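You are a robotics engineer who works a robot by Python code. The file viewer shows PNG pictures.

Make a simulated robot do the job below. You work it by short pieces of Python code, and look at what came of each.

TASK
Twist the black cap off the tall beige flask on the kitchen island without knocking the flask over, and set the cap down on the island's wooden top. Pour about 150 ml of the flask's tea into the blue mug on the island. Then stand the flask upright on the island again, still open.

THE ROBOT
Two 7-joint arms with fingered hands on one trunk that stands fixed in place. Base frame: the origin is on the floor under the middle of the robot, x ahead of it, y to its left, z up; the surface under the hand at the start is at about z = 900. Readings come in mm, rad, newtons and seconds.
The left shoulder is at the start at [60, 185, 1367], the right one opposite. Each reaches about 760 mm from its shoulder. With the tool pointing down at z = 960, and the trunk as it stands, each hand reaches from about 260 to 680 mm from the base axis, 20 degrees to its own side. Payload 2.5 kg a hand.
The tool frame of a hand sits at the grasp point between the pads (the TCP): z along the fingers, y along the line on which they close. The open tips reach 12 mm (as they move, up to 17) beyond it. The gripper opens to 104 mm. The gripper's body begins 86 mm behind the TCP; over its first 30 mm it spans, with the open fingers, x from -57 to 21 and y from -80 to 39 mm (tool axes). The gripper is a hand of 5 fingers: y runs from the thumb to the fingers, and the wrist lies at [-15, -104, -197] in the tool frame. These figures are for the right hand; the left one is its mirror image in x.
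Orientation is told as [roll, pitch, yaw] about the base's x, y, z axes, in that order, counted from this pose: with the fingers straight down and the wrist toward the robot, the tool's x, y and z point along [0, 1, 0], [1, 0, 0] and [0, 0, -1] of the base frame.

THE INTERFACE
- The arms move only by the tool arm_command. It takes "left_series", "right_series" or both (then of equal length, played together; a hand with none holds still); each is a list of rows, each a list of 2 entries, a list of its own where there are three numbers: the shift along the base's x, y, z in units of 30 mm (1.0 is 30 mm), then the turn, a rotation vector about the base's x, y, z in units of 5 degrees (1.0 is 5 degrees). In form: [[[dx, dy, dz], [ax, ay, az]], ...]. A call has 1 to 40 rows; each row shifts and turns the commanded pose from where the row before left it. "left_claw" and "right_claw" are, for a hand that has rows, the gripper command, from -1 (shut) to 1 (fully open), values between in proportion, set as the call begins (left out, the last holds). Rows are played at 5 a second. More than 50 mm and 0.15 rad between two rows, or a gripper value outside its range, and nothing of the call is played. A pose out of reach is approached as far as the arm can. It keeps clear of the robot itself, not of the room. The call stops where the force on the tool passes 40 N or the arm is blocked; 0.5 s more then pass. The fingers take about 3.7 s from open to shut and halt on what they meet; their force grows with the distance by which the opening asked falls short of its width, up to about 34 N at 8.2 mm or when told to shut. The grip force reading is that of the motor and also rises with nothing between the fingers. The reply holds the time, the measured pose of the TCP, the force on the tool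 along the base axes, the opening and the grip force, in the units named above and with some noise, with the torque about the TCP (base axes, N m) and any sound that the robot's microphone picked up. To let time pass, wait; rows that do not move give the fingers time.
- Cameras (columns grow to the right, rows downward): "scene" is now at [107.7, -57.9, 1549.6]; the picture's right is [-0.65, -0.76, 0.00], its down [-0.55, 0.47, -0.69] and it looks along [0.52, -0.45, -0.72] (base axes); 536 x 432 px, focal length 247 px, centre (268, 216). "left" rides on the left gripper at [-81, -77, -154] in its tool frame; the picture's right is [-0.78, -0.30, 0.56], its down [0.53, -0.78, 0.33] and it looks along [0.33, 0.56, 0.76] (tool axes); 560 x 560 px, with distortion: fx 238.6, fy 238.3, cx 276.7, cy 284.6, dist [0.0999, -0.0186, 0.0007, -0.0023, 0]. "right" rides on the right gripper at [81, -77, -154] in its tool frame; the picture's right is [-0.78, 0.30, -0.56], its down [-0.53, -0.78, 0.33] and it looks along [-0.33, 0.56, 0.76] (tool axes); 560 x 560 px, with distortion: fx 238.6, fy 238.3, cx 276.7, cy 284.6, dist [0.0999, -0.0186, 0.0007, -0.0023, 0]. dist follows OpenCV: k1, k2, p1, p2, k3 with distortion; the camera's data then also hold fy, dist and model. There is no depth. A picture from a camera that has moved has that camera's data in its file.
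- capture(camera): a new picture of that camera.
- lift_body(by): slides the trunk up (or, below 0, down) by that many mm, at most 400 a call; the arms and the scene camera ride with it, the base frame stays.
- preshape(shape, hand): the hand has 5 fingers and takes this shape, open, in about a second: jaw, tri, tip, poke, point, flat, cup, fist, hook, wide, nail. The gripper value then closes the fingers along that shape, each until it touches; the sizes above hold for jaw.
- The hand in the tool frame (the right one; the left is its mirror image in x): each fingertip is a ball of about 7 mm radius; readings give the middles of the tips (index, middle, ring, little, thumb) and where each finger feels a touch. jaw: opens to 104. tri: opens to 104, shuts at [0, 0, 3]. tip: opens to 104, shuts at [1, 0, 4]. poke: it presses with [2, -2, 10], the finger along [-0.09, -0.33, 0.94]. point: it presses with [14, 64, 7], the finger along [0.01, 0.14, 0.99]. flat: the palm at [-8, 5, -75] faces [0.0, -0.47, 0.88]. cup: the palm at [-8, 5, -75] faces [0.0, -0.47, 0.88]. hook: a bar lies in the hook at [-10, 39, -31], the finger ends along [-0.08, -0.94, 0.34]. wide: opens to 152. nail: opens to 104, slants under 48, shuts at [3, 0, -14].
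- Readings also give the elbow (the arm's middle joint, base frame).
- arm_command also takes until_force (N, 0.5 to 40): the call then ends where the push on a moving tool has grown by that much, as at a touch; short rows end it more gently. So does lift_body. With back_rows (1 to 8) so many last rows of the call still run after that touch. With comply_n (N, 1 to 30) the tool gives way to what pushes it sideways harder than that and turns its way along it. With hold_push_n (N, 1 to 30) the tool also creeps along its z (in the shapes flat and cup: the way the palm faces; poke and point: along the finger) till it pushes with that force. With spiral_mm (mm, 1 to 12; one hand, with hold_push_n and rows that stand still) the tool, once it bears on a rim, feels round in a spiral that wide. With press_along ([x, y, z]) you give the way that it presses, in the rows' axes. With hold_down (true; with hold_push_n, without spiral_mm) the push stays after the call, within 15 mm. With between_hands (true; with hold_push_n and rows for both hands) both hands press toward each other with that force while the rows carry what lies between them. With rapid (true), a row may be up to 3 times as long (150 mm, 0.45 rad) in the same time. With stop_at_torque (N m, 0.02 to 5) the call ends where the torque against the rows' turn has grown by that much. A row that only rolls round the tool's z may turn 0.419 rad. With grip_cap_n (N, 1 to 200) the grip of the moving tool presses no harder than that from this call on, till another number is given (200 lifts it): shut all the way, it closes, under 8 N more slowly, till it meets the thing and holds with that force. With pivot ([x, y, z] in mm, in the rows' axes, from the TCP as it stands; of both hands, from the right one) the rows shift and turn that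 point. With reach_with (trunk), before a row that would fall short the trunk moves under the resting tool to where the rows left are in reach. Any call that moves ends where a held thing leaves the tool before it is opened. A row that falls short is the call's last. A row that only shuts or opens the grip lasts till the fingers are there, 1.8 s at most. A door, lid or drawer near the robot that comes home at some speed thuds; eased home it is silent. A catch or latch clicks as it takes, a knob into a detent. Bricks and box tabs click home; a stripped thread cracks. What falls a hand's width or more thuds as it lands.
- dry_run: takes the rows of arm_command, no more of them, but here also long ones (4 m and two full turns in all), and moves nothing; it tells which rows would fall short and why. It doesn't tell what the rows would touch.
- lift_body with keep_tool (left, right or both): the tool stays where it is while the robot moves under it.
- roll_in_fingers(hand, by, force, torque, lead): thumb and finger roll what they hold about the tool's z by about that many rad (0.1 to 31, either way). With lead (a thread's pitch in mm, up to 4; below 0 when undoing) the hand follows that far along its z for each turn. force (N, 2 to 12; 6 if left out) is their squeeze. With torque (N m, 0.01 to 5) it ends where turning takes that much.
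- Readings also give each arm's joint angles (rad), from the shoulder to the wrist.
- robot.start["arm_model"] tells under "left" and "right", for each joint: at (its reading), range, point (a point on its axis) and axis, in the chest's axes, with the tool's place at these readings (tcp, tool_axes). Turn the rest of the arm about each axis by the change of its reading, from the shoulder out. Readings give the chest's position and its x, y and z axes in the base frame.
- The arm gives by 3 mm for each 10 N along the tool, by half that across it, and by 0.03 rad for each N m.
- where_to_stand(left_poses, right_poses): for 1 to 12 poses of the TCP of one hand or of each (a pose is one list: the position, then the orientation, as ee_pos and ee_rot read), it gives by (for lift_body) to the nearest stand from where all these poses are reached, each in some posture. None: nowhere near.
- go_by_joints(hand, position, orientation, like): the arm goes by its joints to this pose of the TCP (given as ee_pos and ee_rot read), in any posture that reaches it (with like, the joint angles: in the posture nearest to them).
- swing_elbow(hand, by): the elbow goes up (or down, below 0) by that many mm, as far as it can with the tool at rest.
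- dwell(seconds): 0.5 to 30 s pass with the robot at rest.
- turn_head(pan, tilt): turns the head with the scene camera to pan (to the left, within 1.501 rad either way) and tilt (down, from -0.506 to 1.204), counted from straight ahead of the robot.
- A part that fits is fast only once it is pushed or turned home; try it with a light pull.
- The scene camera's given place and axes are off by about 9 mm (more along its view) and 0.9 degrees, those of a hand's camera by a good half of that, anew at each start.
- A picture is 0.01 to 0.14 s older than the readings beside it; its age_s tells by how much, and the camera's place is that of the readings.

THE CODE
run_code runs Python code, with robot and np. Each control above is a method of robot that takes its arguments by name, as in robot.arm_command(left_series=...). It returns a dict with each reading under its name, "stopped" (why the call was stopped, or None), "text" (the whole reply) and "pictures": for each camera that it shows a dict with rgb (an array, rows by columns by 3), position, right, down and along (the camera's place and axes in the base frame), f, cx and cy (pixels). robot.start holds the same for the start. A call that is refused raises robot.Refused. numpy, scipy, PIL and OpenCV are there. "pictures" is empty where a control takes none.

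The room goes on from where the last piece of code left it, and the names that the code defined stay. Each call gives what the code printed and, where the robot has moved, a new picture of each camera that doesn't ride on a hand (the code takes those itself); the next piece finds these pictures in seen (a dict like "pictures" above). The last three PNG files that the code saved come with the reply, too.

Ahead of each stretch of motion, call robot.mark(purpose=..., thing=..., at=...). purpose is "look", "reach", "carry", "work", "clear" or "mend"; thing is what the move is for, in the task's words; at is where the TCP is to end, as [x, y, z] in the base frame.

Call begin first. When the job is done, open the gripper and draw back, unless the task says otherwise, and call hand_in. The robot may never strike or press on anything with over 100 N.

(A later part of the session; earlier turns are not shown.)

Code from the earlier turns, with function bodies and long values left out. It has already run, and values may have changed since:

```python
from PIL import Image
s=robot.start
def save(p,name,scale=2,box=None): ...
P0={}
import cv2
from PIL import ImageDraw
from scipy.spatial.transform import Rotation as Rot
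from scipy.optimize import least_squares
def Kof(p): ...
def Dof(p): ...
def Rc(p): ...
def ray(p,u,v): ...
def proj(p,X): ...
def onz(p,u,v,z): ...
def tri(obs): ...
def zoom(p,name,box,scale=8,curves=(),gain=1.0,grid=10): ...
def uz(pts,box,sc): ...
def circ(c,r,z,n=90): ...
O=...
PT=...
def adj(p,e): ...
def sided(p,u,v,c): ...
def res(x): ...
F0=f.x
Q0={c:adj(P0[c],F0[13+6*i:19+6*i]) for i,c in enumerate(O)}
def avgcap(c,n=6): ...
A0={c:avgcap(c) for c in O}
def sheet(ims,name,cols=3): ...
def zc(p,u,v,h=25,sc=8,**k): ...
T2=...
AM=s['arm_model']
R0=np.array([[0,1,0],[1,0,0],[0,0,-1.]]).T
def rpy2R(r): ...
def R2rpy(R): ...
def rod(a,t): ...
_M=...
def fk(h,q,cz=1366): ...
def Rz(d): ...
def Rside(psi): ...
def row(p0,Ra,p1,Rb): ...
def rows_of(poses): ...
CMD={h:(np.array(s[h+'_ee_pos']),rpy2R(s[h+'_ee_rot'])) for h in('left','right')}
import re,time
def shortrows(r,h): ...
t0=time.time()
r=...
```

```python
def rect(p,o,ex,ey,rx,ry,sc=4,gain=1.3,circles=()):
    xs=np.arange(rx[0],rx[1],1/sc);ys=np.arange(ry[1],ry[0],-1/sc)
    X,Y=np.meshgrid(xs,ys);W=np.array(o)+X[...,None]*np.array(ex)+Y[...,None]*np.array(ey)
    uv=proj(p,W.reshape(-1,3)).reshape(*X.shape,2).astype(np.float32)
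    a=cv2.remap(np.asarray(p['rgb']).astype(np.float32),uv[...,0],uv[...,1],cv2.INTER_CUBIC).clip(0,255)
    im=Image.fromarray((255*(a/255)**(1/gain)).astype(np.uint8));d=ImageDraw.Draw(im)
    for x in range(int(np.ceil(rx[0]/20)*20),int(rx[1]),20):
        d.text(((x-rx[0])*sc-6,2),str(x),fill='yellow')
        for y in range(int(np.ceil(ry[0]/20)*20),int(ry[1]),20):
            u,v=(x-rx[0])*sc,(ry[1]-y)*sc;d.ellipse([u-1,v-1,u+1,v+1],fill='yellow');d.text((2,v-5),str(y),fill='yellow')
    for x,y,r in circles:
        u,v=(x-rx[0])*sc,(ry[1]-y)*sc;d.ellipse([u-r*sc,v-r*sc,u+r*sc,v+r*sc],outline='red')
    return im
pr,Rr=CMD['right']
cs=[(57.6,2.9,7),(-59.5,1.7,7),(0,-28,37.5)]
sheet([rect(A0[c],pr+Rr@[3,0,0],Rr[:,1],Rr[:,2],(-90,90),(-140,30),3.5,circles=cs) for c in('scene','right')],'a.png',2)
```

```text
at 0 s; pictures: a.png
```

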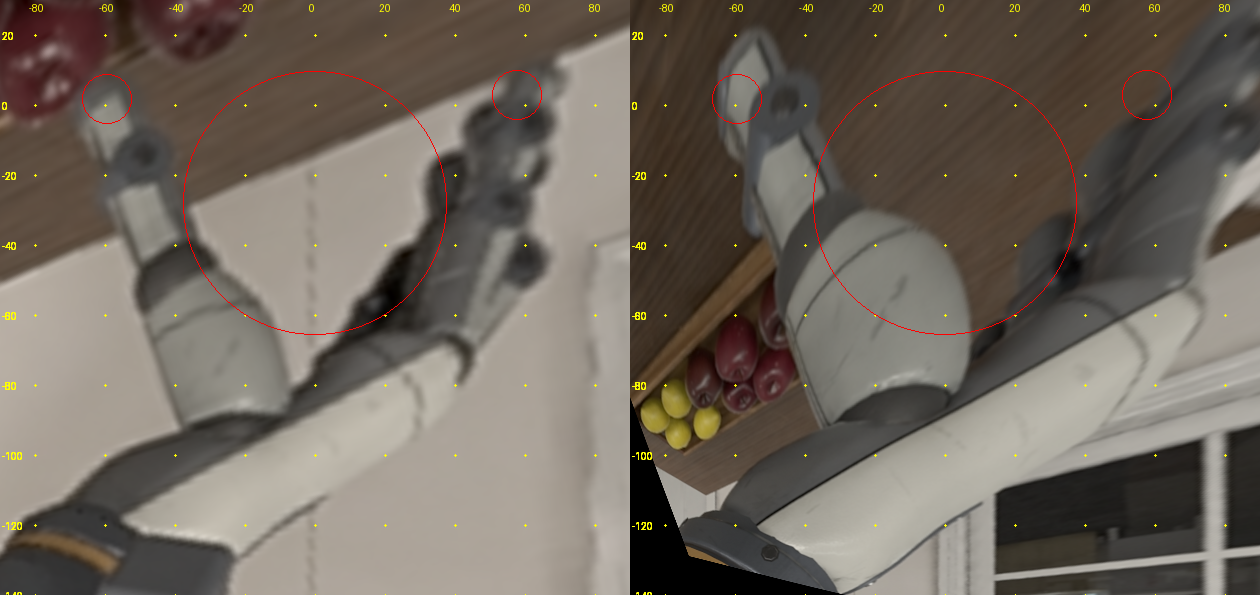

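```python
from scipy.spatial.transform import Slerp
from scipy.interpolate import CubicSpline
def ease(n,a=.25):
    t=np.linspace(0,1,400);v=np.minimum(1,np.minimum(t,1-t)/a);v=np.sin(v*np.pi/2)+.05
    S=np.r_[0,np.cumsum((v[1:]+v[:-1])/2)];return np.interp(np.linspace(0,1,n+1),t,S/S[-1])
def path(wps,n,ts=None,a=.25):
    ts=np.linspace(0,1,len(wps)) if ts is None else np.array(ts,float)
    cs=CubicSpline(ts,np.array([w[0] for w in wps],float),bc_type='natural')
    sl=Slerp(ts,Rot.from_matrix([w[1] for w in wps]))
    return [(cs(u),sl(min(1,u)).as_matrix()) for u in ease(n,a)]
def meas(r,h): return np.array(r[h+'_ee_pos']),rpy2R(r[h+'_ee_rot'])
def show(r,hs=('left','right')):
    print('t',r['t'],'stopped',r['stopped'],'chest',r.get('chest position'))
    for k,v in r.items():
        if k in('text','pictures','t','stopped','chest position','chest axes','head pan, tilt','trunk travel left (down, up)'): continue
        if any(k.startswith(h) for h in('left','right') if h not in hs): continue
        print('  ',k,v)
LAST=s
def go(left=None,right=None,**k):
    global LAST
    if left: k['left_series']=rows_of(left)
    if right: k['right_series']=rows_of(right)
    r=robot.arm_command(**k);LAST=r
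    for h,ps in(('left',left),('right',right)):
        if ps: CMD[h]=meas(r,h) if r['stopped'] else ps[-1]
    return r
def dry(left=None,right=None):
    k={}
    for h,ps in(('left',left),('right',right)):
        if ps:
            k[h+'_series']=rows_of(ps);a=np.array(k[h+'_series']);print(h,'max step',np.linalg.norm(a[:,0],axis=1).max()*30,np.radians(np.linalg.norm(a[:,1],axis=1).max()*5))
    r=robot.dry_run(**k);print(r['text']);return r
FL=np.array([547,-368.]);MUG=np.array([377,-428.])
Rg=Rside(-10);cin=np.array([0,1,-15.])
pg=np.r_[FL,1040]-Rg@cin
ppre=np.r_[FL,1095]-Rg[:,2]*70
rp=path([CMD['right'],(ppre,Rg)],19)
for p,R in rp[::2]:
    tips=p+(R@np.array([[6,59,3],[-43,57,-19],[0,-60,2],[81,-77,-154],[-15,-104,-197]]).T).T
    print(p.round(),np.linalg.norm(tips[:,:2]-FL,axis=1).round(),tips[:,2].round(),tips[3].round(),tips[4].round())
dry(right=rp)
dry(right=rp[::3]+[(pg,Rg),(pg+[0,0,30],Rg),(np.array([480,-190,1070]),Rside(35)),(np.array([400,0,1060]),Rside(80))])
```

```text
[ 329. -418. 1304.] [165. 186. 282. 297. 328.] [1301. 1323. 1302. 1458. 1501.] [ 252. -336. 1458.] [ 225. -433. 1501.]
[ 336. -415. 1295.] [158. 184. 274. 294. 334.] [1296. 1315. 1289. 1448. 1484.] [ 254. -337. 1448.] [ 219. -433. 1484.]
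[ 352. -408. 1273.] [145. 181. 254. 290. 346.] [1282. 1293. 1260. 1423. 1441.] [ 259. -336. 1423.] [ 207. -429. 1441.]
[ 370. -400. 1246.] [132. 177. 228. 284. 354.] [1263. 1264. 1227. 1389. 1385.] [ 265. -332. 1389.] [ 196. -416. 1385.]
[ 389. -393. 1220.] [123. 172. 200. 278. 355.] [1242. 1232. 1197. 1353. 1325.] [ 272. -325. 1353.] [ 193. -394. 1325.]
[ 408. -385. 1193.] [116. 165. 173. 272. 349.] [1217. 1196. 1169. 1316. 1265.] [ 281. -315. 1316.] [ 198. -364. 1265.]
[ 427. -377. 1166.] [110. 154. 146. 263. 336.] [1190. 1158. 1146. 1277. 1207.] [ 292. -301. 1277.] [ 213. -328. 1207.]
[ 446. -369. 1140.] [104. 139. 122. 254. 319.] [1159. 1119. 1125. 1238. 1154.] [ 307. -285. 1238.] [ 239. -288. 1154.]
[ 464. -362. 1114.] [ 97. 122. 102. 244. 300.] [1127. 1081. 1107. 1202. 1109.] [ 324. -267. 1202.] [ 272. -249. 1109.]
[ 476. -357. 1098.] [ 90. 108.  92. 238. 288.] [1105. 1056. 1097. 1180. 1084.] [ 337. -255. 1180.] [ 298. -223. 1084.]
right max step 16.809525597257558 0.13984837066350483
right hand would fall short: row 15 (row 15: the arm would meet the robot's body; short by 10.0 mm and 0.087 rad; another posture of the arm reaches the last pose; with reach_with the robot looks for a place from which the rows are in reach)
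right fingertips at the last pose, as now bent (base frame): [[471.0, -413.0, 1101.0], [472.0, -414.0, 1084.0], [468.0, -414.0, 1067.0], [449.0, -409.0, 1052.0], [490.0, -298.0, 1095.0]]
right max step 206.39767440550293 0.7853981633974483
right hand would fall short: row 5, 6, 7, 8, 9, 10 (row 5: the arm would meet the robot's body; short by 10.0 mm and 0.087 rad; another posture of the arm reaches the last pose; with reach_with the robot looks for a place from which the rows are in reach)
right fingertips at the last pose, as now bent (base frame): [[457.0, -7.0, 1066.0], [458.0, -6.0, 1049.0], [458.0, -10.0, 1032.0], [453.0, -28.0, 1017.0], [342.0, 12.0, 1060.0]]
at 0 s; pictures: scene
```

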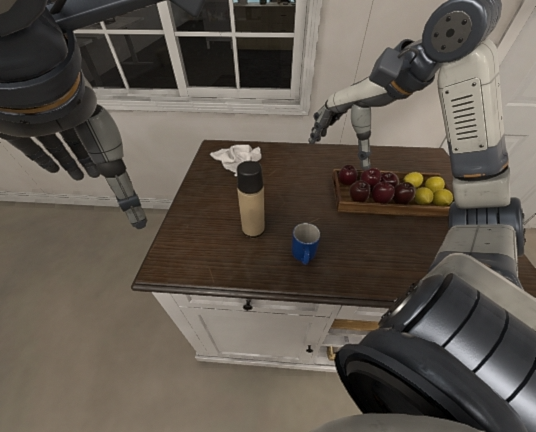

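```python
def jac(h,q,cz):
    m=_M[h];R=np.eye(3);t=np.array([0,0,cz],float);pts=[];ax=[]
    for i in range(7):
        pts.append(R@m['P'][i]+t);ax.append(R@m['A'][i])
        Ri=rod(m['A'][i],q[i]-m['at'][i]); t=t+R@(m['P'][i]-Ri@m['P'][i]); R=R@Ri
    p=R@m['tcp']+t;pts=np.array(pts);ax=np.array(ax)
    return p,R@m['T'],pts,np.r_[np.cross(ax,p-pts).T/300,ax.T]
def ik(h,p,R,q0,cz=1366,it=60):
    q=np.array(q0,float);lo,hi=_M[h]['rng'].T
    for _ in range(it):
        pp,RR,pts,J=jac(h,q,cz);e=np.r_[(p-pp)/300,Rot.from_matrix(R@RR.T).as_rotvec()]
        if np.linalg.norm(e)<1e-4:break
        dq=J.T@np.linalg.solve(J@J.T+1e-3*np.eye(6),e)
        bad=((q+dq>hi)|(q+dq<lo))&((q>=hi-1e-6)|(q<=lo+1e-6))
        if bad.any():
            J=J*~bad;dq=J.T@np.linalg.solve(J@J.T+1e-3*np.eye(6),e)
        q=np.clip(q+dq*min(1,.3/max(1e-9,np.abs(dq).max())),lo,hi)
    return q,np.linalg.norm(e),pts
def sim(h,ps,q0,cz=1366,every=2):
    q=q0
    for i,(p,R) in enumerate(ps):
        q,e,pts=ik(h,p,R,q,cz)
        if i%every==0 or i==len(ps)-1: print(i,p.round(),q.round(2),round(e,3),'elb',pts[3].round(),'wr',pts[5].round())
    return q
sim('right',rp,s['right_joint angles'])
def postures(h,p,R,cz=1366,n=40):
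    rng=np.random.default_rng(0);out=[]
    for _ in range(n):
        q,e,pts=ik(h,p,R,rng.uniform(*(_M[h]['rng']*.7).T),cz,80)
        if e<1e-3 and not any(np.abs(q-o[0]).max()<.35 for o in out): out.append((q,pts))
    for q,pts in sorted(out,key=lambda o:(o[0][5]>0,o[1][3][1])): print('   ',q.round(2),pts[3].round(),pts[5].round())
for nm,p,R in [('grasp',pg,Rg),('grasp+15',pg,Rside(15)),('hold',np.array([400,0,1060]),Rside(80)),
  ('pour',np.array([350,-535,1070]),Rot.from_rotvec(np.radians(80)*np.array([-np.sin(1.2),np.cos(1.2),0])).as_matrix()@Rside(15))]:
    print(nm);postures('right',p,R)
```

```text
0 [ 329. -418. 1304.] [ 0.08  1.2   0.86  1.97  1.37 -1.92  0.12] 0.0 elb [  79. -443. 1285.] wr [ 224. -433. 1501.]
2 [ 336. -415. 1295.] [ 0.07  1.12  0.89  2.01  1.32 -1.89  0.17] 0.0 elb [  80. -435. 1264.] wr [ 219. -433. 1485.]
4 [ 352. -408. 1273.] [ 0.04  0.92  0.94  2.12  1.19 -1.8   0.26] 0.0 elb [  77. -410. 1216.] wr [ 206. -429. 1441.]
6 [ 370. -400. 1246.] [-0.01  0.66  0.96  2.23  1.02 -1.64  0.34] 0.0 elb [  70. -364. 1163.] wr [ 196. -416. 1385.]
8 [ 389. -393. 1220.] [-0.04  0.38  0.93  2.31  0.84 -1.43  0.39] 0.0 elb [  62. -299. 1120.] wr [ 192. -394. 1325.]
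10 [ 408. -385. 1193.] [-0.05  0.07  0.88  2.33  0.68 -1.15  0.4 ] 0.0 elb [  60. -219. 1097.] wr [ 198. -364. 1265.]
12 [ 427. -377. 1166.] [-0.03 -0.21  0.83  2.26  0.58 -0.83  0.38] 0.0 elb [  66. -142. 1099.] wr [ 213. -328. 1207.]
14 [ 446. -369. 1140.] [-0.01 -0.4   0.77  2.11  0.57 -0.46  0.38] 0.0 elb [  71.  -92. 1112.] wr [ 238. -288. 1154.]
16 [ 464. -362. 1114.] [-0.05 -0.4   0.6   1.91 -0.59 -0.08  1.7 ] 0.0 elb [  64.  -90. 1112.] wr [ 271. -248. 1109.]
18 [ 476. -357. 1098.] [-0.12 -0.14  0.26  1.77 -1.57 -0.52  3.  ] 0.016 elb [  47. -152. 1098.] wr [ 297. -223. 1089.]
19 [ 478. -356. 1095.] [-0.1  -0.3   0.39  1.75 -1.69 -0.39  3.  ] 0.118 elb [  34. -177. 1097.] wr [ 292. -212. 1078.]
grasp
    [ 0.64  0.62 -1.33  1.09 -0.67 -1.41 -2.52] [ 202. -327. 1184.] [ 386. -232. 1025.]
    [ 0.24 -0.03  0.25  1.09 -2.01 -0.65 -2.72] [ 144. -182. 1109.] [ 386. -232. 1025.]
    [ 1.15 -0.27  2.41  1.09  1.35 -1.02 -1.45] [ 295. -126. 1245.] [ 386. -232. 1025.]
    [ 0.38 -0.28  0.76  1.09 -2.86 -0.45 -2.29] [ 172. -123. 1127.] [ 386. -232. 1025.]
    [ 0.96 -0.4   1.96  1.09  1.72 -0.79 -1.44] [ 265.  -97. 1213.] [ 386. -232. 1025.]
    [ 0.58 -0.4   1.2   1.09  2.61 -0.48 -1.79] [ 205.  -97. 1155.] [ 386. -232. 1025.]
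    [ 0.23  0.22 -0.17  1.09  1.61  0.9   0.35] [ 140. -239. 1113.] [ 386. -233. 1025.]
    [0.23 0.02 0.16 1.09 1.25 0.7  0.39] [ 142. -193. 1108.] [ 386. -233. 1025.]
    [ 0.31 -0.19  0.55  1.09  0.68  0.51  0.62] [ 158. -144. 1117.] [ 386. -233. 1025.]
    [ 1.21 -0.2   2.57  1.09 -1.92  1.11  1.66] [ 303. -142. 1255.] [ 386. -232. 1025.]
    [ 0.45 -0.34  0.93  1.09 -0.05  0.44  1.06] [ 185. -110. 1137.] [ 386. -233. 1025.]
    [ 0.55 -0.39  1.15  1.09 -0.46  0.47  1.31] [ 202.  -98. 1152.] [ 386. -233. 1025.]
grasp+15
    [ 0.74  0.87 -1.65  1.17 -0.89 -1.12 -2.15] [ 187. -378. 1224.] [ 344. -320. 1025.]
    [ 0.51  0.85 -1.24  1.17 -1.07 -0.99 -2.25] [ 160. -375. 1201.] [ 344. -320. 1025.]
    [ 0.33  0.78 -0.89  1.17 -1.24 -0.86 -2.33] [ 138. -364. 1178.] [ 344. -320. 1025.]
    [ 0.1   0.41 -0.09  1.17 -1.91 -0.42 -2.32] [ 103. -290. 1120.] [ 344. -320. 1025.]
    [ 0.12  0.16  0.3   1.17 -2.86 -0.24 -1.73] [ 112. -233. 1105.] [ 344. -320. 1025.]
    [ 0.16  0.06  0.47  1.17  2.78 -0.24 -1.24] [ 122. -209. 1103.] [ 344. -320. 1025.]
    [ 1.14 -0.07  2.43  1.17  0.66 -1.26 -1.03] [ 299. -178. 1239.] [ 344. -320. 1025.]
    [ 0.27 -0.1   0.76  1.17  2.03 -0.38 -0.76] [ 147. -172. 1110.] [ 344. -320. 1025.]
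    [ 0.45 -0.23  1.13  1.17  1.59 -0.6  -0.65] [ 185. -142. 1129.] [ 344. -320. 1025.]
    [ 0.12  0.53 -0.3   1.17  1.48  0.55  0.76] [ 108. -317. 1135.] [ 344. -320. 1025.]
    [0.09 0.34 0.02 1.17 1.06 0.36 0.89] [ 103. -276. 1115.] [ 344. -320. 1025.]
    [0.1  0.23 0.19 1.17 0.65 0.27 1.14] [ 107. -250. 1107.] [ 344. -320. 1025.]
    [0.13 0.13 0.35 1.17 0.08 0.23 1.56] [ 114. -226. 1104.] [ 344. -320. 1025.]
    [ 0.16  0.05  0.47  1.17 -0.37  0.24  1.9 ] [ 122. -209. 1103.] [ 344. -320. 1025.]
    [ 0.31 -0.14  0.85  1.17 -1.24  0.43  2.43] [ 155. -163. 1114.] [ 344. -320. 1025.]
    [ 0.89 -0.25  1.92  1.17 -2.11  1.03  2.34] [ 263. -138. 1193.] [ 344. -320. 1025.]
hold
    [ 0.7   0.8  -1.76  1.7  -1.67 -0.78 -2.17] [ 188. -365. 1209.] [ 263. -176. 1045.]
    [ 0.37  0.79 -1.3   1.7  -1.95 -0.54 -2.07] [ 138. -363. 1177.] [ 263. -176. 1045.]
    [ 0.01  0.63 -0.77  1.7  -2.75 -0.3  -1.5 ] [  76. -332. 1139.] [ 263. -176. 1045.]
    [-0.27 -0.07  0.03  1.7   1.65 -0.8  -0.19] [   8. -168. 1101.] [ 263. -176. 1045.]
    [-0.2  -0.4   0.36  1.7   1.36 -1.15 -0.22] [  29.  -86. 1116.] [ 263. -176. 1045.]
    [ 0.22  0.75 -1.1   1.7   1.01  0.44  1.18] [ 116. -356. 1163.] [ 263. -176. 1045.]
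    [ 1.13  0.62 -2.39  1.7   1.79  1.17  1.  ] [ 260. -330. 1256.] [ 263. -176. 1045.]
    [-0.03  0.59 -0.7   1.7   0.18  0.29  1.81] [  67. -324. 1134.] [ 263. -176. 1045.]
    [-0.15  0.44 -0.48  1.7  -0.58  0.33  2.43] [  40. -291. 1117.] [ 263. -176. 1045.]
    [-0.23  0.25 -0.27  1.7  -1.08  0.48  2.79] [  19. -247. 1106.] [ 263. -176. 1045.]
    [-0.2  -0.4   0.35  1.7  -1.77  1.14  2.92] [  28.  -87. 1115.] [ 263. -176. 1045.]
pour
    [-0.85  0.77  0.46  1.58 -2.1  -0.49 -3.  ] [ -69. -380. 1229.] [ 137. -474. 1099.]
    [-0.68  0.55  0.62  1.59 -2.86 -0.32 -2.46] [ -69. -336. 1181.] [ 137. -474. 1099.]
    [-0.33  0.22  0.97  1.59  1.98 -0.56 -1.41] [ -13. -261. 1117.] [ 137. -474. 1099.]
    [ 0.61  0.09  1.9   1.58  0.98 -1.53 -1.5 ] [ 208. -227. 1143.] [ 137. -474. 1099.]
    [ 0.09  0.05  1.38  1.58  1.46 -1.02 -1.31] [  88. -218. 1099.] [ 137. -474. 1099.]
    [2.92 1.56 2.07 1.59 1.96 1.33 0.07] [  66. -455. 1350.] [ 137. -474. 1099.]
    [-1.01  1.02  0.31  1.59  1.43  0.76 -0.02] [ -45. -418. 1278.] [ 137. -474. 1099.]
    [-0.8   0.71  0.5   1.58  0.88  0.43  0.24] [ -71. -368. 1215.] [ 137. -474. 1099.]
    [ 2.44  2.57 -2.54  1.59  0.41  0.33  0.58] [ -70. -342. 1187.] [ 137. -474. 1099.]
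    [-0.66  0.52  0.64  1.58  0.15  0.32  0.78] [ -67. -330. 1176.] [ 137. -474. 1099.]
    [-0.59  0.45  0.71  1.58 -0.24  0.32  1.09] [ -60. -314. 1161.] [ 137. -474. 1099.]
    [-0.47  0.33  0.83  1.58 -0.79  0.41  1.51] [ -41. -287. 1137.] [ 137. -474. 1099.]
    [-0.29  0.2   1.01  1.58 -1.23  0.6   1.77] [  -4. -255. 1112.] [ 137. -474. 1099.]
    [ 0.57  0.07  1.86  1.59 -2.12  1.49  1.66] [ 200. -224. 1137.] [ 137. -474. 1099.]
    [ 0.11  0.04  1.41  1.59 -1.71  1.04  1.83] [  94. -217. 1099.] [ 137. -474. 1099.]
at 0 s; pictures: none, as the robot has not moved
```

```python
HP=np.array([[6,59,3],[-11,59,4],[-28,60,0],[-43,57,-19],[0,-60,2],[10,58,-30],[-48,55,-40],[10,30,-72],[-48,25,-75],[0,-38,-47],[-48,-40,-110],[81,-77,-154],[-15,-71,-153],[-15,-104,-197]],float)
HR=np.array([8,8,8,8,8,13,13,15,15,15,15,35,40,50.])
def cyld(P,c,r,zt):
    dr=np.linalg.norm(P[:,:2]-c,axis=1)-r;dz=P[:,2]-zt
    return np.where((dr>0)&(dz>0),np.hypot(dr,dz),np.maximum(dr,dz))
def clear(p,R):
    P=p+HP@R.T;return (cyld(P,FL,37.5,1176)-HR).min().round(),(cyld(P,MUG,40,1022)-HR).min().round(),(P[:,2]-HR).min().round()
Rg=Rside(-5);pg=np.r_[FL,1040]-Rg@cin
ppre=np.r_[FL,1110]-Rg[:,2]*85
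qpre,e,pts=ik('right',ppre,Rg,[0.0,0.5,-0.5,1.7,1.7,1.1,0.4]);print(qpre,e,pts[3],pts[5])
q0=np.array(s['right_joint angles'])
for u in np.linspace(0,1,13):
    p,R,pts=fk('right',q0+(qpre-q0)*u);print(p.round(),clear(p,R),pts[3].round(),pts[5].round())
ap=path([(ppre,Rg),(pg,Rg)],8)
for p,R in ap: print(p.round(),clear(p,R))
qg=sim('right',ap,qpre,every=4)
qh=sim('right',path([(pg,Rg),(np.array([400,0,1060]),Rside(65))],16),qg,every=4)
```

```text
[-0.193  0.598 -0.302  1.855  2.016  1.143  0.117] 9.036844089376104e-06 [  35.373 -332.142 1140.023] [ 274.913 -239.342 1094.992]
[ 329. -417. 1304.] (np.float64(170.0), np.float64(269.0), np.float64(1291.0)) [  79. -442. 1284.] [ 224. -432. 1501.]
[ 375. -386. 1291.] (np.float64(133.0), np.float64(253.0), np.float64(1273.0)) [  80. -437. 1270.] [ 248. -433. 1469.]
[ 414. -352. 1283.] (np.float64(114.0), np.float64(237.0), np.float64(1257.0)) [  79. -432. 1256.] [ 269. -431. 1434.]
[ 446. -322. 1281.] (np.float64(112.0), np.float64(234.0), np.float64(1247.0)) [  78. -425. 1242.] [ 287. -426. 1398.]
[ 473. -297. 1283.] (np.float64(117.0), np.float64(242.0), np.float64(1243.0)) [  76. -417. 1228.] [ 301. -417. 1361.]
[ 494. -282. 1285.] (np.float64(118.0), np.float64(252.0), np.float64(1241.0)) [  73. -409. 1215.] [ 311. -405. 1323.]
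[ 510. -277. 1285.] (np.float64(104.0), np.float64(215.0), np.float64(1235.0)) [  70. -400. 1202.] [ 317. -389. 1285.]
[ 522. -283. 1279.] (np.float64(80.0), np.float64(179.0), np.float64(1198.0)) [  66. -390. 1190.] [ 319. -371. 1247.]
[ 528. -296. 1264.] (np.float64(50.0), np.float64(149.0), np.float64(1162.0)) [  61. -380. 1178.] [ 317. -349. 1212.]
[ 527. -314. 1238.] (np.float64(23.0), np.float64(126.0), np.float64(1128.0)) [  55. -369. 1167.] [ 312. -325. 1178.]
[ 517. -333. 1202.] (np.float64(-4.0), np.float64(113.0), np.float64(1097.0)) [  49. -357. 1157.] [ 303. -298. 1147.]
[ 496. -350. 1158.] (np.float64(12.0), np.float64(75.0), np.float64(1069.0)) [  42. -345. 1148.] [ 290. -270. 1119.]
[ 462. -361. 1110.] (np.float64(55.0), np.float64(26.0), np.float64(1045.0)) [  35. -332. 1140.] [ 275. -239. 1095.]
[ 462. -361. 1110.] (np.float64(55.0), np.float64(26.0), np.float64(1045.0))
[ 468. -361. 1106.] (np.float64(50.0), np.float64(22.0), np.float64(1041.0))
[ 482. -362. 1096.] (np.float64(39.0), np.float64(15.0), np.float64(1031.0))
[ 497. -363. 1086.] (np.float64(29.0), np.float64(13.0), np.float64(1021.0))
[ 512. -364. 1075.] (np.float64(21.0), np.float64(19.0), np.float64(1010.0))
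[ 527. -366. 1064.] (np.float64(15.0), np.float64(31.0), np.float64(999.0))
[ 542. -367. 1054.] (np.float64(12.0), np.float64(43.0), np.float64(989.0))
[ 556. -368. 1044.] (np.float64(2.0), np.float64(55.0), np.float64(979.0))
[ 562. -368. 1040.] (np.float64(-2.0), np.float64(61.0), np.float64(975.0))
0 [ 462. -361. 1110.] [-0.19  0.6  -0.3   1.85  2.02  1.14  0.12] 0.0 elb [  35. -332. 1140.] wr [ 275. -239. 1095.]
4 [ 512. -364. 1075.] [ 0.01  0.51 -0.37  1.54  1.95  1.05  0.22] 0.0 elb [  82. -311. 1127.] wr [ 325. -243. 1060.]
8 [ 562. -368. 1040.] [ 0.24  0.41 -0.45  1.14  1.84  0.98  0.41] 0.0 elb [ 138. -286. 1127.] wr [ 375. -247. 1025.]
0 [ 562. -368. 1040.] [ 0.24  0.41 -0.45  1.14  1.84  0.98  0.41] 0.0 elb [ 138. -286. 1127.] wr [ 375. -247. 1025.]
4 [ 530. -296. 1044.] [ 0.06  0.5  -0.52  1.43  1.81  0.92  0.4 ] 0.0 elb [  91. -306. 1126.] wr [ 319. -223. 1029.]
8 [ 481. -184. 1050.] [-0.07  0.6  -0.66  1.67  1.68  0.81  0.46] 0.0 elb [  59. -327. 1136.] wr [ 258. -192. 1035.]
12 [ 432.  -73. 1056.] [-0.06  0.64 -0.84  1.77  1.51  0.66  0.54] 0.0 elb [  59. -334. 1140.] wr [ 227. -161. 1041.]
16 [ 400.    0. 1060.] [ 0.01  0.62 -0.96  1.79  1.41  0.54  0.59] 0.0 elb [  73. -328. 1137.] wr [ 222. -135. 1045.]
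at 0 s; pictures: none, as the robot has not moved
```

```python
for pv,Rv in [(np.array([395,-375,1175.]),Rside(0)),(np.array([410,-370,1150.]),Rot.from_euler('y',12,degrees=True).as_matrix()@Rside(0))]:
    qv,e,pts=ik('right',pv,Rv,[-0.3,0.8,-0.2,2.0,2.0,1.1,0.1]);print(qv,e,pts[3],pts[5],R2rpy(Rv))
    for u in np.linspace(0,1,11):
        p,R,pts=fk('right',q0+(qv-q0)*u);print(p.round(),clear(p,R),pts[3].round(),pts[5].round(),np.linalg.norm(p+HP@R.T-CMD['left'][0],axis=1).min().round())
    sim('right',path([(pv,Rv),(pg,Rg)],8),qv,every=4)
```

```text
[-0.635  0.858 -0.034  2.262  2.15   1.178  0.149] 3.875254068512211e-06 [ -28.925 -388.828 1211.503] [ 197.736 -270.547 1159.991] [ 1.571  0.    -1.571]
[ 329. -417. 1304.] (np.float64(170.0), np.float64(269.0), np.float64(1291.0)) [  79. -442. 1284.] [ 224. -432. 1501.] 312.0
[ 378. -373. 1290.] (np.float64(131.0), np.float64(251.0), np.float64(1271.0)) [  75. -439. 1273.] [ 249. -423. 1466.] 285.0
[ 414. -325. 1283.] (np.float64(117.0), np.float64(239.0), np.float64(1254.0)) [  69. -435. 1262.] [ 268. -411. 1429.] 263.0
[ 437. -280. 1283.] (np.float64(126.0), np.float64(245.0), np.float64(1246.0)) [  61. -431. 1252.] [ 280. -398. 1390.] 238.0
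[ 453. -247. 1290.] (np.float64(137.0), np.float64(265.0), np.float64(1246.0)) [  52. -426. 1243.] [ 286. -384. 1350.] 221.0
[ 462. -232. 1298.] (np.float64(136.0), np.float64(247.0), np.float64(1252.0)) [  41. -421. 1234.] [ 285. -368. 1311.] 199.0
[ 468. -237. 1301.] (np.float64(120.0), np.float64(216.0), np.float64(1224.0)) [  29. -415. 1227.] [ 278. -350. 1273.] 191.0
[ 469. -260. 1292.] (np.float64(95.0), np.float64(192.0), np.float64(1189.0)) [  16. -409. 1220.] [ 264. -332. 1239.] 201.0
[ 461. -295. 1268.] (np.float64(65.0), np.float64(176.0), np.float64(1158.0)) [   2. -403. 1216.] [ 246. -312. 1208.] 229.0
[ 438. -336. 1227.] (np.float64(58.0), np.float64(140.0), np.float64(1131.0)) [ -13. -396. 1213.] [ 224. -291. 1181.] 271.0
[ 395. -375. 1175.] (np.float64(114.0), np.float64(92.0), np.float64(1110.0)) [ -29. -389. 1212.] [ 198. -271. 1160.] 297.0
0 [ 395. -375. 1175.] [-0.63  0.86 -0.03  2.26  2.15  1.18  0.15] 0.0 elb [ -29. -389. 1212.] wr [ 198. -271. 1160.]
4 [ 479. -372. 1108.] [-0.15  0.66 -0.32  1.79  2.05  1.08  0.17] 0.0 elb [  46. -345. 1148.] wr [ 286. -259. 1092.]
8 [ 562. -368. 1040.] [ 0.25  0.42 -0.47  1.14  1.85  0.99  0.41] 0.0 elb [ 139. -288. 1128.] wr [ 375. -247. 1025.]
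[-0.541  0.87  -0.051  2.283  2.409  1.206 -0.133] 1.5540586496404455e-05 [ -12.945 -390.753 1205.79 ] [ 213.929 -265.536 1176.324] [ 1.361  0.    -1.571]
[ 329. -417. 1304.] (np.float64(170.0), np.float64(269.0), np.float64(1291.0)) [  79. -442. 1284.] [ 224. -432. 1501.] 312.0
[ 377. -368. 1293.] (np.float64(134.0), np.float64(254.0), np.float64(1273.0)) [  76. -439. 1274.] [ 248. -422. 1468.] 286.0
[ 411. -314. 1291.] (np.float64(130.0), np.float64(246.0), np.float64(1261.0)) [  71. -435. 1263.] [ 267. -410. 1433.] 251.0
[ 433. -267. 1298.] (np.float64(149.0), np.float64(259.0), np.float64(1258.0)) [  64. -431. 1253.] [ 280. -396. 1396.] 217.0
[ 448. -234. 1311.] (np.float64(167.0), np.float64(285.0), np.float64(1263.0)) [  57. -426. 1243.] [ 286. -381. 1359.] 198.0
[ 459. -221. 1323.] (np.float64(163.0), np.float64(258.0), np.float64(1272.0)) [  48. -421. 1235.] [ 287. -364. 1322.] 180.0
[ 469. -231. 1327.] (np.float64(144.0), np.float64(228.0), np.float64(1236.0)) [  38. -416. 1227.] [ 282. -346. 1286.] 176.0
[ 476. -259. 1313.] (np.float64(114.0), np.float64(204.0), np.float64(1203.0)) [  26. -410. 1219.] [ 271. -327. 1253.] 193.0
[ 473. -297. 1276.] (np.float64(70.0), np.float64(187.0), np.float64(1173.0)) [  14. -404. 1214.] [ 256. -307. 1223.] 229.0
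[ 453. -337. 1219.] (np.float64(45.0), np.float64(141.0), np.float64(1148.0)) [   1. -398. 1209.] [ 237. -287. 1198.] 256.0
[ 410. -370. 1150.] (np.float64(101.0), np.float64(76.0), np.float64(1098.0)) [ -13. -391. 1206.] [ 214. -266. 1176.] 276.0
0 [ 410. -370. 1150.] [-0.54  0.87 -0.05  2.28  2.41  1.21 -0.13] 0.0 elb [ -13. -391. 1206.] wr [ 214. -266. 1176.]
4 [ 486. -369. 1095.] [-0.13  0.65 -0.31  1.8   2.17  1.07  0.02] 0.0 elb [  51. -342. 1146.] wr [ 293. -256. 1100.]
8 [ 562. -368. 1040.] [ 0.24  0.42 -0.45  1.14  1.84  0.98  0.41] 0.0 elb [ 138. -286. 1127.] wr [ 375. -247. 1025.]
at 0 s; pictures: none, as the robot has not moved
```

```python
pv,Rv=np.array([395,-375,1170.]),Rside(0)
qv,e,pts=ik('right',pv,Rv,[-0.3,0.75,-0.1,2.0,2.0,1.1,0.1])
robot.mark(purpose='reach',thing='beige flask',at=[float(a) for a in pg])
r=robot.go_by_joints(hand='right',position=pv.tolist(),orientation=R2rpy(Rv).tolist(),like=qv.tolist());LAST=r;show(r)
CMD['right']=(pv,Rv)
A1={c:avgcap(c,3) for c in('right','scene','left')};r1=r
save(A1['right'],'a.png')
```

```text
t 4.4 stopped None chest [-0.8, 0.3, 1365.8]
   left_ee_pos [378.3, -63.2, 1375.5]
   left_ee_rot [0.002, 0.0, -0.002]
   left_force [0.2, -0.4, 0.6]
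   left_torque [0.01, 0.03, 0.02]
   left_gripper_width 103.6
   left_grasp_force 0.1
   left_shape jaw
   left_fingertips [[-6.3, 57.4, 2.6], [10.9, 58.5, 3.9], [28.3, 59.7, -0.1], [42.5, 56.8, -19.6], [-0.3, -58.9, 1.9]]
   left_joint angles [2.232, 0.161, -1.461, 1.709, -1.539, 1.681, -1.59]
   left_elbow [271.2, 207.7, 1532.5]
   right_ee_pos [394.7, -374.0, 1169.4]
   right_ee_rot [1.573, -0.004, -1.57]
   right_force [-0.5, -0.7, 0.5]
   right_torque [-0.03, 0.0, 0.0]
   right_gripper_width 103.9
   right_grasp_force 0.1
   right_shape jaw
   right_fingertips [[5.1, 57.6, 2.9], [-10.5, 59.1, 4.5], [-27.4, 59.2, -0.5], [-42.8, 57.1, -18.9], [0.0, -59.5, 1.7]]
   right_joint angles [-0.632, 0.798, -0.023, 2.239, 2.114, 1.127, 0.138]
   right_elbow [-33.7, -378.8, 1200.4]
at 4 s; pictures: scene, a.png
```

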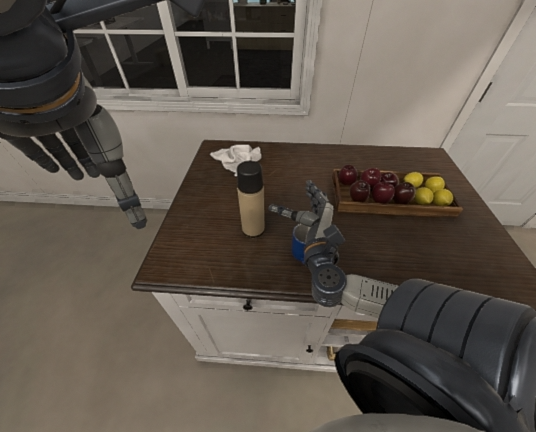

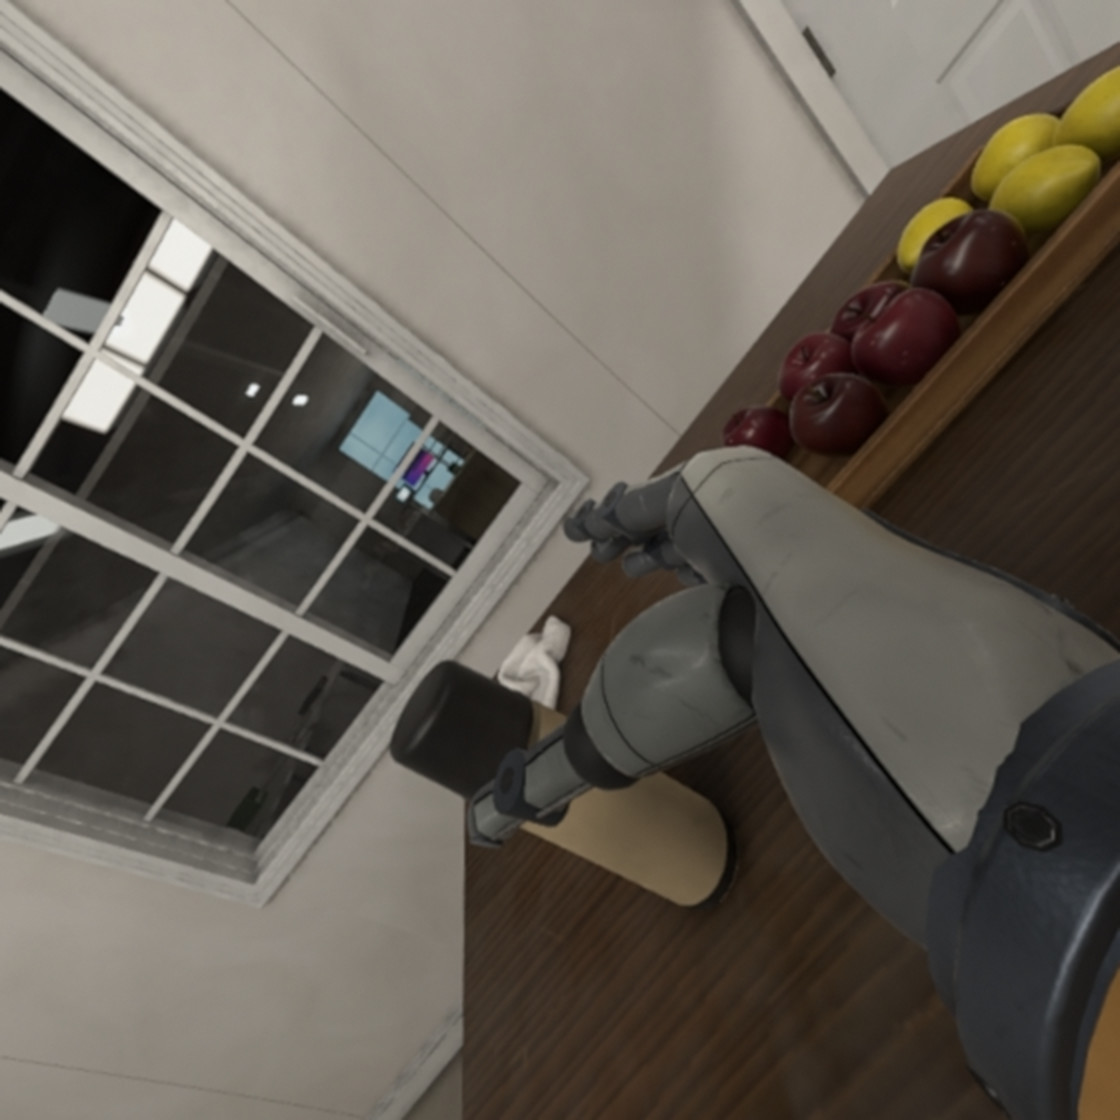

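```python
zoom(A1['right'],'a.png',(185,320,385,470),6,gain=1.7,curves=[circ(FL,32,1174,40),circ(FL,36,1117,40),circ(FL,37.5,937,40)])
zoom(A1['scene'],'b.png',(255,165,365,315),7,gain=1.3,curves=[meas(r1,'right')[0]+np.array(r1['right_fingertips'])@meas(r1,'right')[1].T])
save(A1['left'],'c.png')
```

```text
at 4 s; pictures: a.png, b.png, c.png
```

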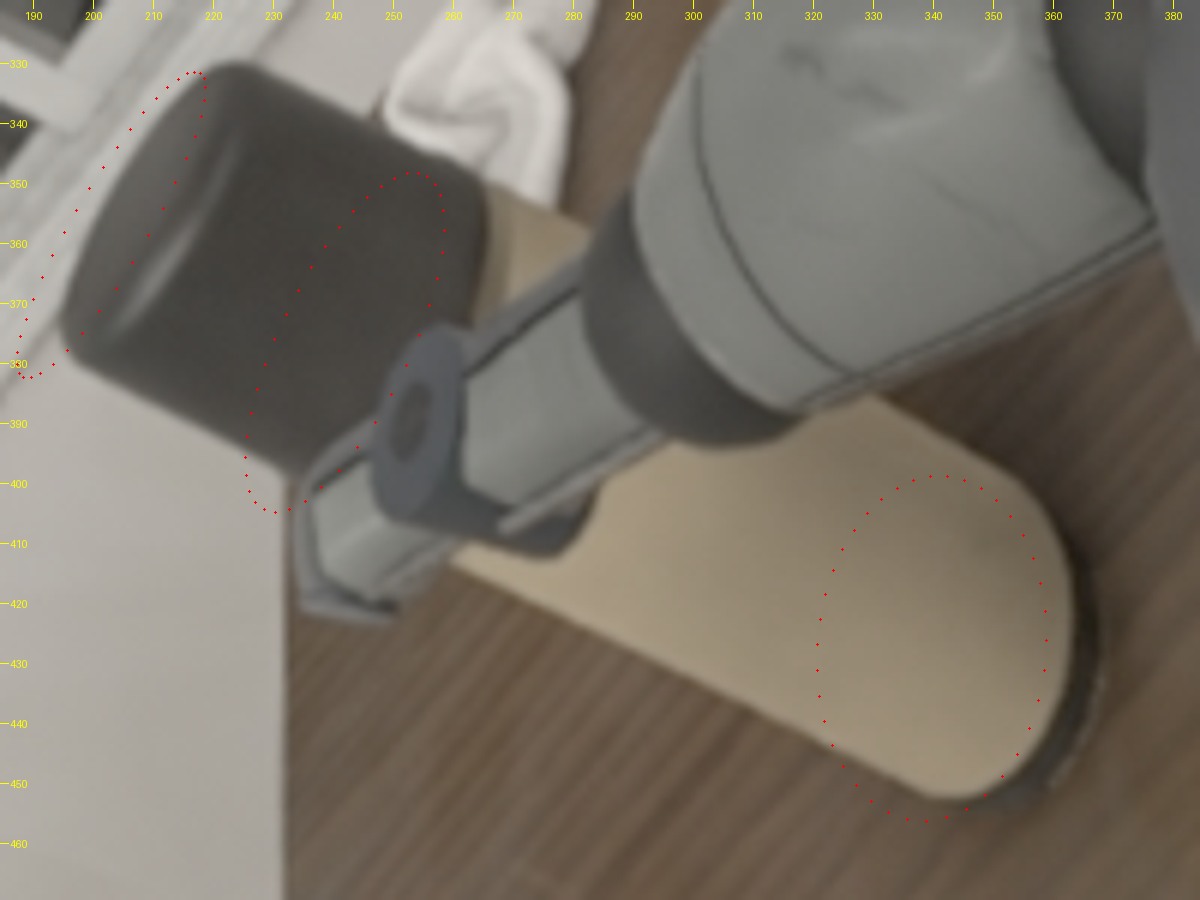

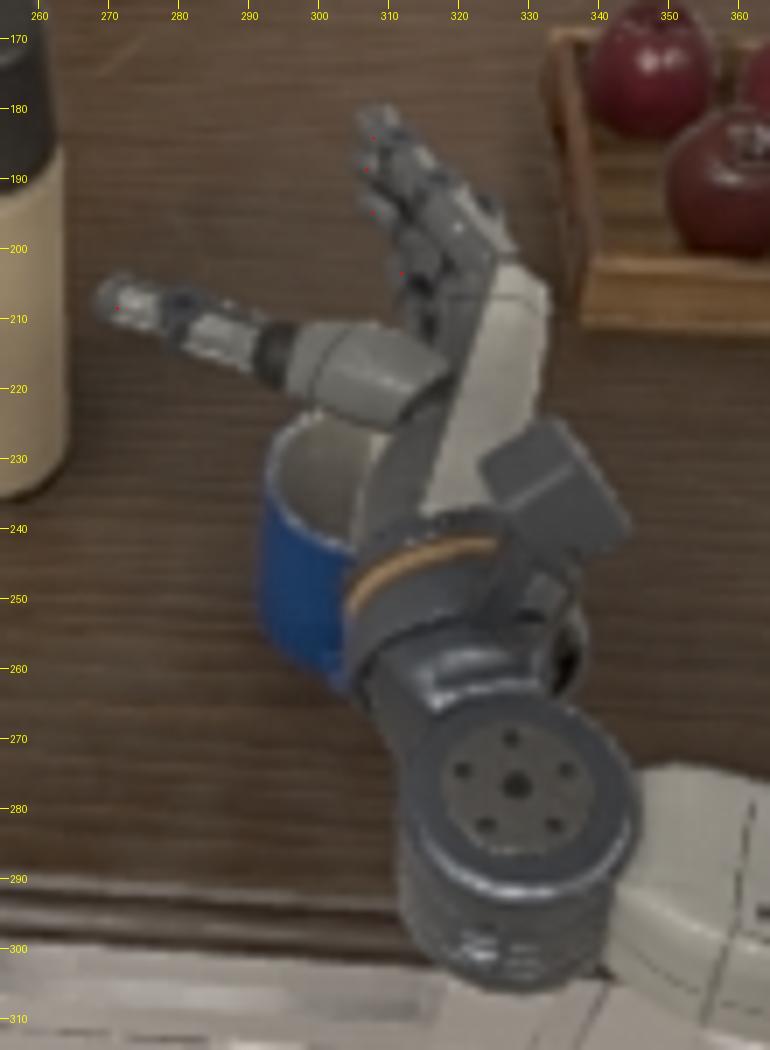

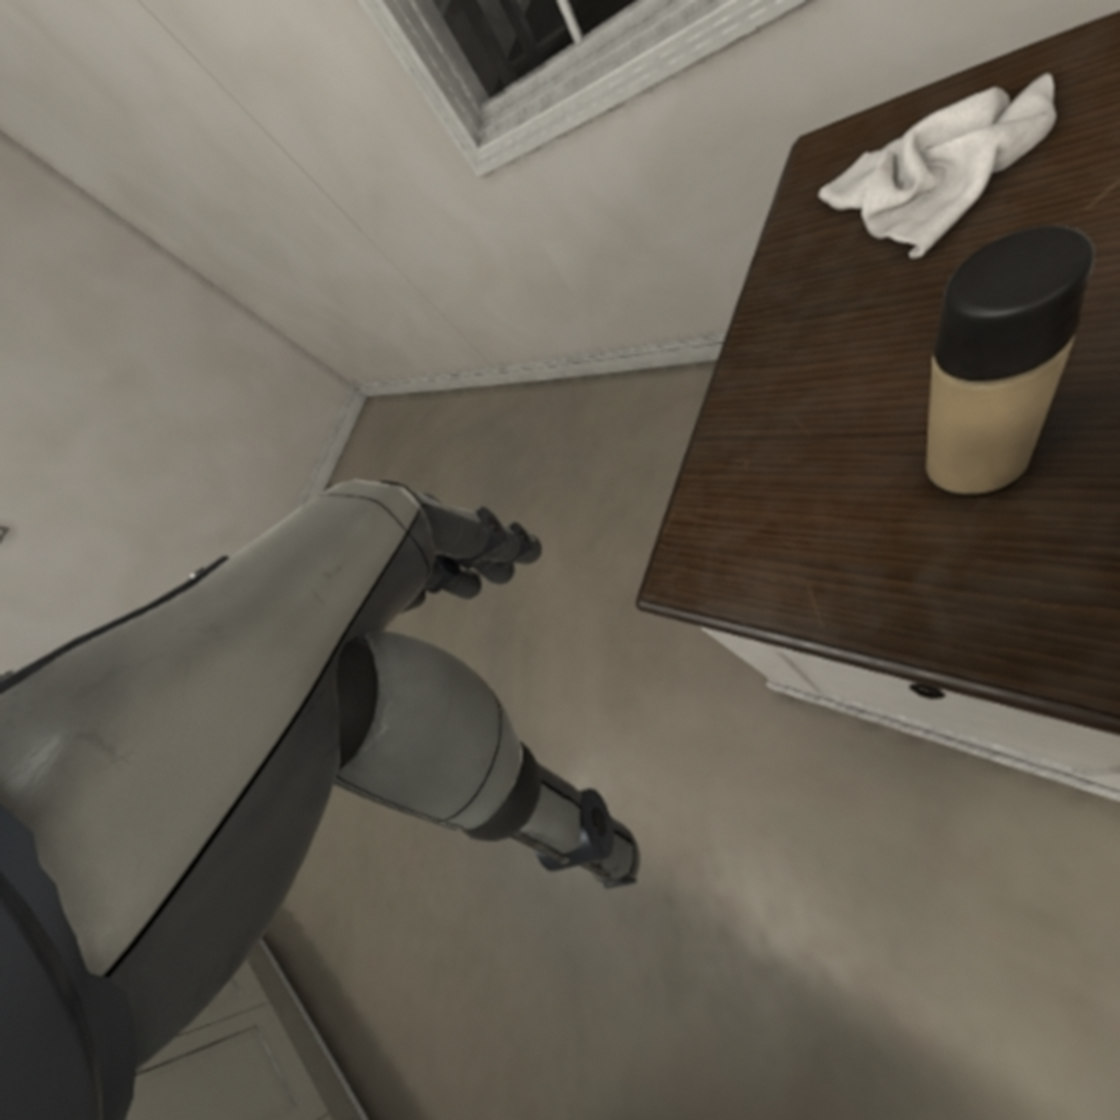

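```python
def adjc(p,e):
    q=dict(p);R=Rc(p).T;q['position']=p['position']+R@e[:3];R2=R@Rot.from_rotvec(e[3:]).as_matrix()
    q['right'],q['down'],q['along']=R2.T;return q
b1=(185,320)
V=[('scene',P0['scene'],O['scene']),('left',P0['left'],O['left']),('right',P0['right'],O['right']),
('right',A1['right'],dict(top=uz([(62,310),(85,232),(130,150),(185,85),(215,65)],b1,6),capb=uz([(487,205),(487,250),(474,315)],b1,6),
 base=uz([(1030,492),(1062,550),(1074,630),(1055,715),(1010,775),(960,798)],b1,6),
 foot=uz([(1098,600),(1103,660),(1085,735),(1050,788)],b1,6),
 side=uz([(520,197),(580,227),(890,403),(990,460),(460,568),(680,675),(900,782)],b1,6)))]
TP=[{0:t['scene'],**({1:t['left']} if 'left' in t else {}),2:t['right']} for t in T2[:4]+T2[5:]]
TP+=[{0:(442.5,148),2:(444.5,489.5),3:(444.5,84)},{0:(307,114),2:(355,137.5),3:(295.5,240)}][:1]
# the window frame's lower corners
TP+=[{1:(239,88),2:(355,137.5),3:(131,453)},{0:(307,114),3:(295.5,240)}]
p1,R1=meas(r1,'right');p0_,R0_=meas(s,'right');pl,Rl=meas(s,'left')
KN=[(0,p1+R1@[0,-59.5,1.7],uz([(118,296)],(255,165),7)[0]),(0,p1+R1@[5.1,57.6,2.9],uz([(377,124)],(255,165),7)[0]),(0,p1+R1@[-27.4,59.2,-.5],uz([(379,204)],(255,165),7)[0]),
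 (0,pl+Rl@[-.3,-58.9,1.9],(138,220)),(0,p0_+R0_@[0,-59.5,1.7],(365,163.5))]
CI=dict(scene=0,left=1,right=2)
def cd(p,c,r,z,pts):
    C=proj(p,circ(c,r,z,181));out=[]
    for q in pts:
        i=np.argmin(np.linalg.norm(C[:-1]-q,axis=1));t=C[i+1]-C[i-1 if i else -2];t/=np.linalg.norm(t);d=np.array(q)-C[i];out.append(t[0]*d[1]-t[1]*d[0])
    return out
def res2(x,pr_=False):
    fx,fy,z0,rb,zc,rc,zt,rt,mx,my,mz,mr,fr,zb=x[:14];E=x[14:].reshape(3,6);out=[]
    for i,k in enumerate([1,.55,.55]): out+=list(E[i,:3]/(5*k))+list(E[i,3:]/(.009*k))
    Ps=[adjc(p,E[CI[c]]) for c,p,o in V]
    for p,(c,_,o) in zip(Ps,V):
        for n,a in dict(top=((fx,fy),rt,zt),capb=((fx,fy),rc,zc),base=((fx,fy),rb,zb),foot=((fx,fy),rb-.5,z0+1),rim=((mx,my),mr,mz),floor=((mx,my),fr,z0+7)).items():
            if n in o: out+=[d/.6 for d in cd(p,*a,o[n])]
        for u,v in o.get('side',[]): out.append((sided(p,u,v,(fx,fy))-rb)/.8)
    for k,t in enumerate(TP):
        X,_=tri([(Ps[i],*uv) for i,uv in t.items()])
        if k<3: X[2]=z0
        e=np.concatenate([proj(Ps[i],X)[0]-uv for i,uv in t.items()]);out+=list(e/1.)
        if pr_: print(X,e)
    for i,X,uv in KN:
        e=proj(Ps[i],X)[0]-uv;out+=list(e/1.2)
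        if pr_: print('kn',e)
    return out
f=least_squares(res2,np.r_[F0[:13],935,np.zeros(18)],x_scale=np.r_[np.ones(14),np.tile([1,1,1,.002,.002,.002],3)],loss='soft_l1')
print(f.x[:14],f.x[14:].reshape(3,6),f.cost); print(np.sqrt(np.diag(np.linalg.inv(f.jac.T@f.jac)))[:14]);_=res2(f.x,True)
F1=f.x;E=F1[14:].reshape(3,6)
```

```text
[ 536.222 -362.456  940.479   36.451 1111.661   34.199 1172.501   33.161  379.49  -435.627  998.396   40.108   25.964  951.114] [[-14.361   3.87    2.963   0.002   0.021   0.032]
 [-23.132   2.565  30.901   0.068   0.045   0.084]
 [ -2.877  56.488   0.677   0.112  -0.007  -0.023]] 628.7209202820195
[4.864 2.846 7.65  0.571 4.833 0.765 4.075 0.859 3.231 4.162 6.74  0.68  1.36  7.451]
[ 515.01  -174.963  940.479] [-1.495 -0.254  2.861  1.888  5.873 -5.132]
[ 473.986 -159.451  940.479] [ -2.301  -1.847   3.431   0.616   7.585 -11.295]
[ 434.235 -561.031  940.479] [-1.849 -2.435 -1.626  3.602]
[589.173  -0.199 958.982] [ 0.021 -1.772  3.125 11.585 16.844 -3.414]
[ 877.666 -444.672 1104.542] [ 3.04  -5.301 -5.756  7.819 -3.439  1.743]
[ 714.217 -441.768 1032.621] [ 0.927 -3.245 -3.561  2.791 -2.552  1.974]
[ 302.76  -996.016 1079.612] [-12.053  -0.99   -0.527  34.979 -14.255   0.861]
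[1095.937 -308.32  1176.578] [ 49.94  -11.769 -47.038 -40.162 -15.538 -42.783]
[ 849.684 -996.258 1021.031] [ 3.177  0.51  -2.836  2.858]
kn [1.136 0.338]
kn [-0.664 -0.353]
kn [-0.893 -1.098]
kn [-0.079 -0.476]
kn [ 1.774 -2.953]
at 4 s; pictures: none, as the robot has not moved
```

```python
TP[7]={1:(239,88),2:(289,25),3:(131,453)}
f=least_squares(res2,np.r_[F0[:13],935,np.zeros(18)],x_scale=np.r_[np.ones(14),np.tile([1,1,1,.002,.002,.002],3)],loss='soft_l1')
print(f.x[:14],f.x[14:].reshape(3,6),f.cost); print(np.sqrt(np.diag(np.linalg.inv(f.jac.T@f.jac)))[:14]);_=res2(f.x,True)
F1=f.x;E=F1[14:].reshape(3,6)
```

```text
[ 554.092 -370.741  909.55    38.275 1104.876   36.261 1166.591   32.913  379.469 -433.685 1001.97    40.198   32.85   922.265] [[-3.301 -1.009 -6.264 -0.006  0.002  0.007]
 [-0.239 -0.151  5.141  0.003  0.002 -0.001]
 [-1.529  4.419 -1.455 -0.001 -0.001  0.001]] 26.089000728065294
[3.632 2.151 5.37  0.395 3.467 0.625 2.842 0.56  2.553 2.937 5.138 0.562 1.028 5.212]
[ 523.306 -177.213  909.55 ] [ 0.112  0.269 -0.014 -0.591 -0.827  0.51 ]
[ 475.14  -162.216  909.55 ] [ 0.214 -0.234 -0.449 -0.36  -0.202 -0.468]
[ 440.557 -579.774  909.55 ] [-0.006  0.629 -0.575 -0.035]
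[623.597  18.814 894.744] [-0.09  -0.266  0.004  0.569  0.837  0.175]
[1195.647 -557.829  902.737] [-0.299 -0.598  0.136  0.612 -0.174  0.39 ]
[ 843.962 -502.469  908.918] [-0.199  0.177  0.571 -0.276  0.108 -0.145]
[  354.066 -1370.912   915.131] [-0.232 -0.076  0.1   -0.099  0.522 -0.338]
[2155.722 -103.378  890.239] [ 0.011 -0.836 -0.47   0.049  0.095  0.2  ]
[ 1098.248 -1232.785   869.885] [ 0.058 -0.019 -0.051  0.086]
kn [0.798 0.733]
kn [-0.329  0.979]
kn [-0.648  0.034]
kn [-0.746 -0.885]
kn [0.108 0.927]
at 4 s; pictures: none, as the robot has not moved
```

```python
FL=F1[:2].copy();MUG=F1[8:10].copy()
def clear(p,R):
    P=p+HP@R.T;return (cyld(P,FL,38.3,1168)-HR).min().round(),(cyld(P,MUG,41,1005)-HR).min().round(),(P[:,2]-HR).min().round()
pg=np.r_[FL,1028]-Rg@cin
ppre=np.r_[FL,1062]-Rg[:,2]*42
rp=path([CMD['right'],(ppre,Rg)],7)
print([clear(*a) for a in rp])
d=dry(right=rp+[(pg,Rg)])
if not shortrows(d,'right'):
    r=go(right=rp);show(r,['right']);r2=r
    A2={c:avgcap(c,3) for c in('right','scene','left')}
    cv=[circ(FL,F1[7],F1[6],40),circ(FL,F1[5],F1[4],40),circ(FL,F1[3],F1[13],40)]
    zoom(adjc(A2['right'],E[2]),'a.png',(80,230,420,520),3.5,gain=1.5,curves=cv,grid=20)
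    zoom(adjc(A2['left'],E[1]),'b.png',(420,100,560,340),4,gain=1.5,curves=cv,grid=20)
    zoom(adjc(A2['scene'],E[0]),'c.png',(215,150,335,300),6,gain=1.5,curves=cv)
```

```text
[(np.float64(120.0), np.float64(104.0), np.float64(1105.0)), (np.float64(112.0), np.float64(96.0), np.float64(1097.0)), (np.float64(94.0), np.float64(76.0), np.float64(1079.0)), (np.float64(75.0), np.float64(57.0), np.float64(1060.0)), (np.float64(58.0), np.float64(39.0), np.float64(1042.0)), (np.float64(43.0), np.float64(22.0), np.float64(1023.0)), (np.float64(30.0), np.float64(16.0), np.float64(1005.0)), (np.float64(24.0), np.float64(19.0), np.float64(997.0))]
right max step 66.37770710110432 0.015075342234527023
every row is in reach
right fingertips at the last pose, as now bent (base frame): [[567.0, -429.0, 1034.0], [568.0, -430.0, 1017.0], [564.0, -430.0, 1000.0], [546.0, -426.0, 985.0], [577.0, -312.0, 1028.0]]
t 6.3 stopped None chest [-0.9, 0.3, 1365.8]
   right_ee_pos [512.0, -367.1, 1060.8]
   right_ee_rot [1.57, 0.004, -1.657]
   right_force [0.4, 0.7, 0.5]
   right_torque [0.01, 0.02, 0.0]
   right_gripper_width 103.9
   right_grasp_force 0.0
   right_shape jaw
   right_fingertips [[5.1, 57.6, 2.9], [-10.5, 59.1, 4.5], [-27.4, 59.2, -0.5], [-42.8, 57.1, -18.9], [0.0, -59.5, 1.7]]
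   right_joint angles [0.016, 0.473, -0.344, 1.471, 1.89, 1.014, 0.271]
   right_elbow [81.5, -300.0, 1123.7]
   right joints allow a turn about the tool's z of [0.873, -6.283]
at 6 s; pictures: scene, a.png, b.png, c.png
```

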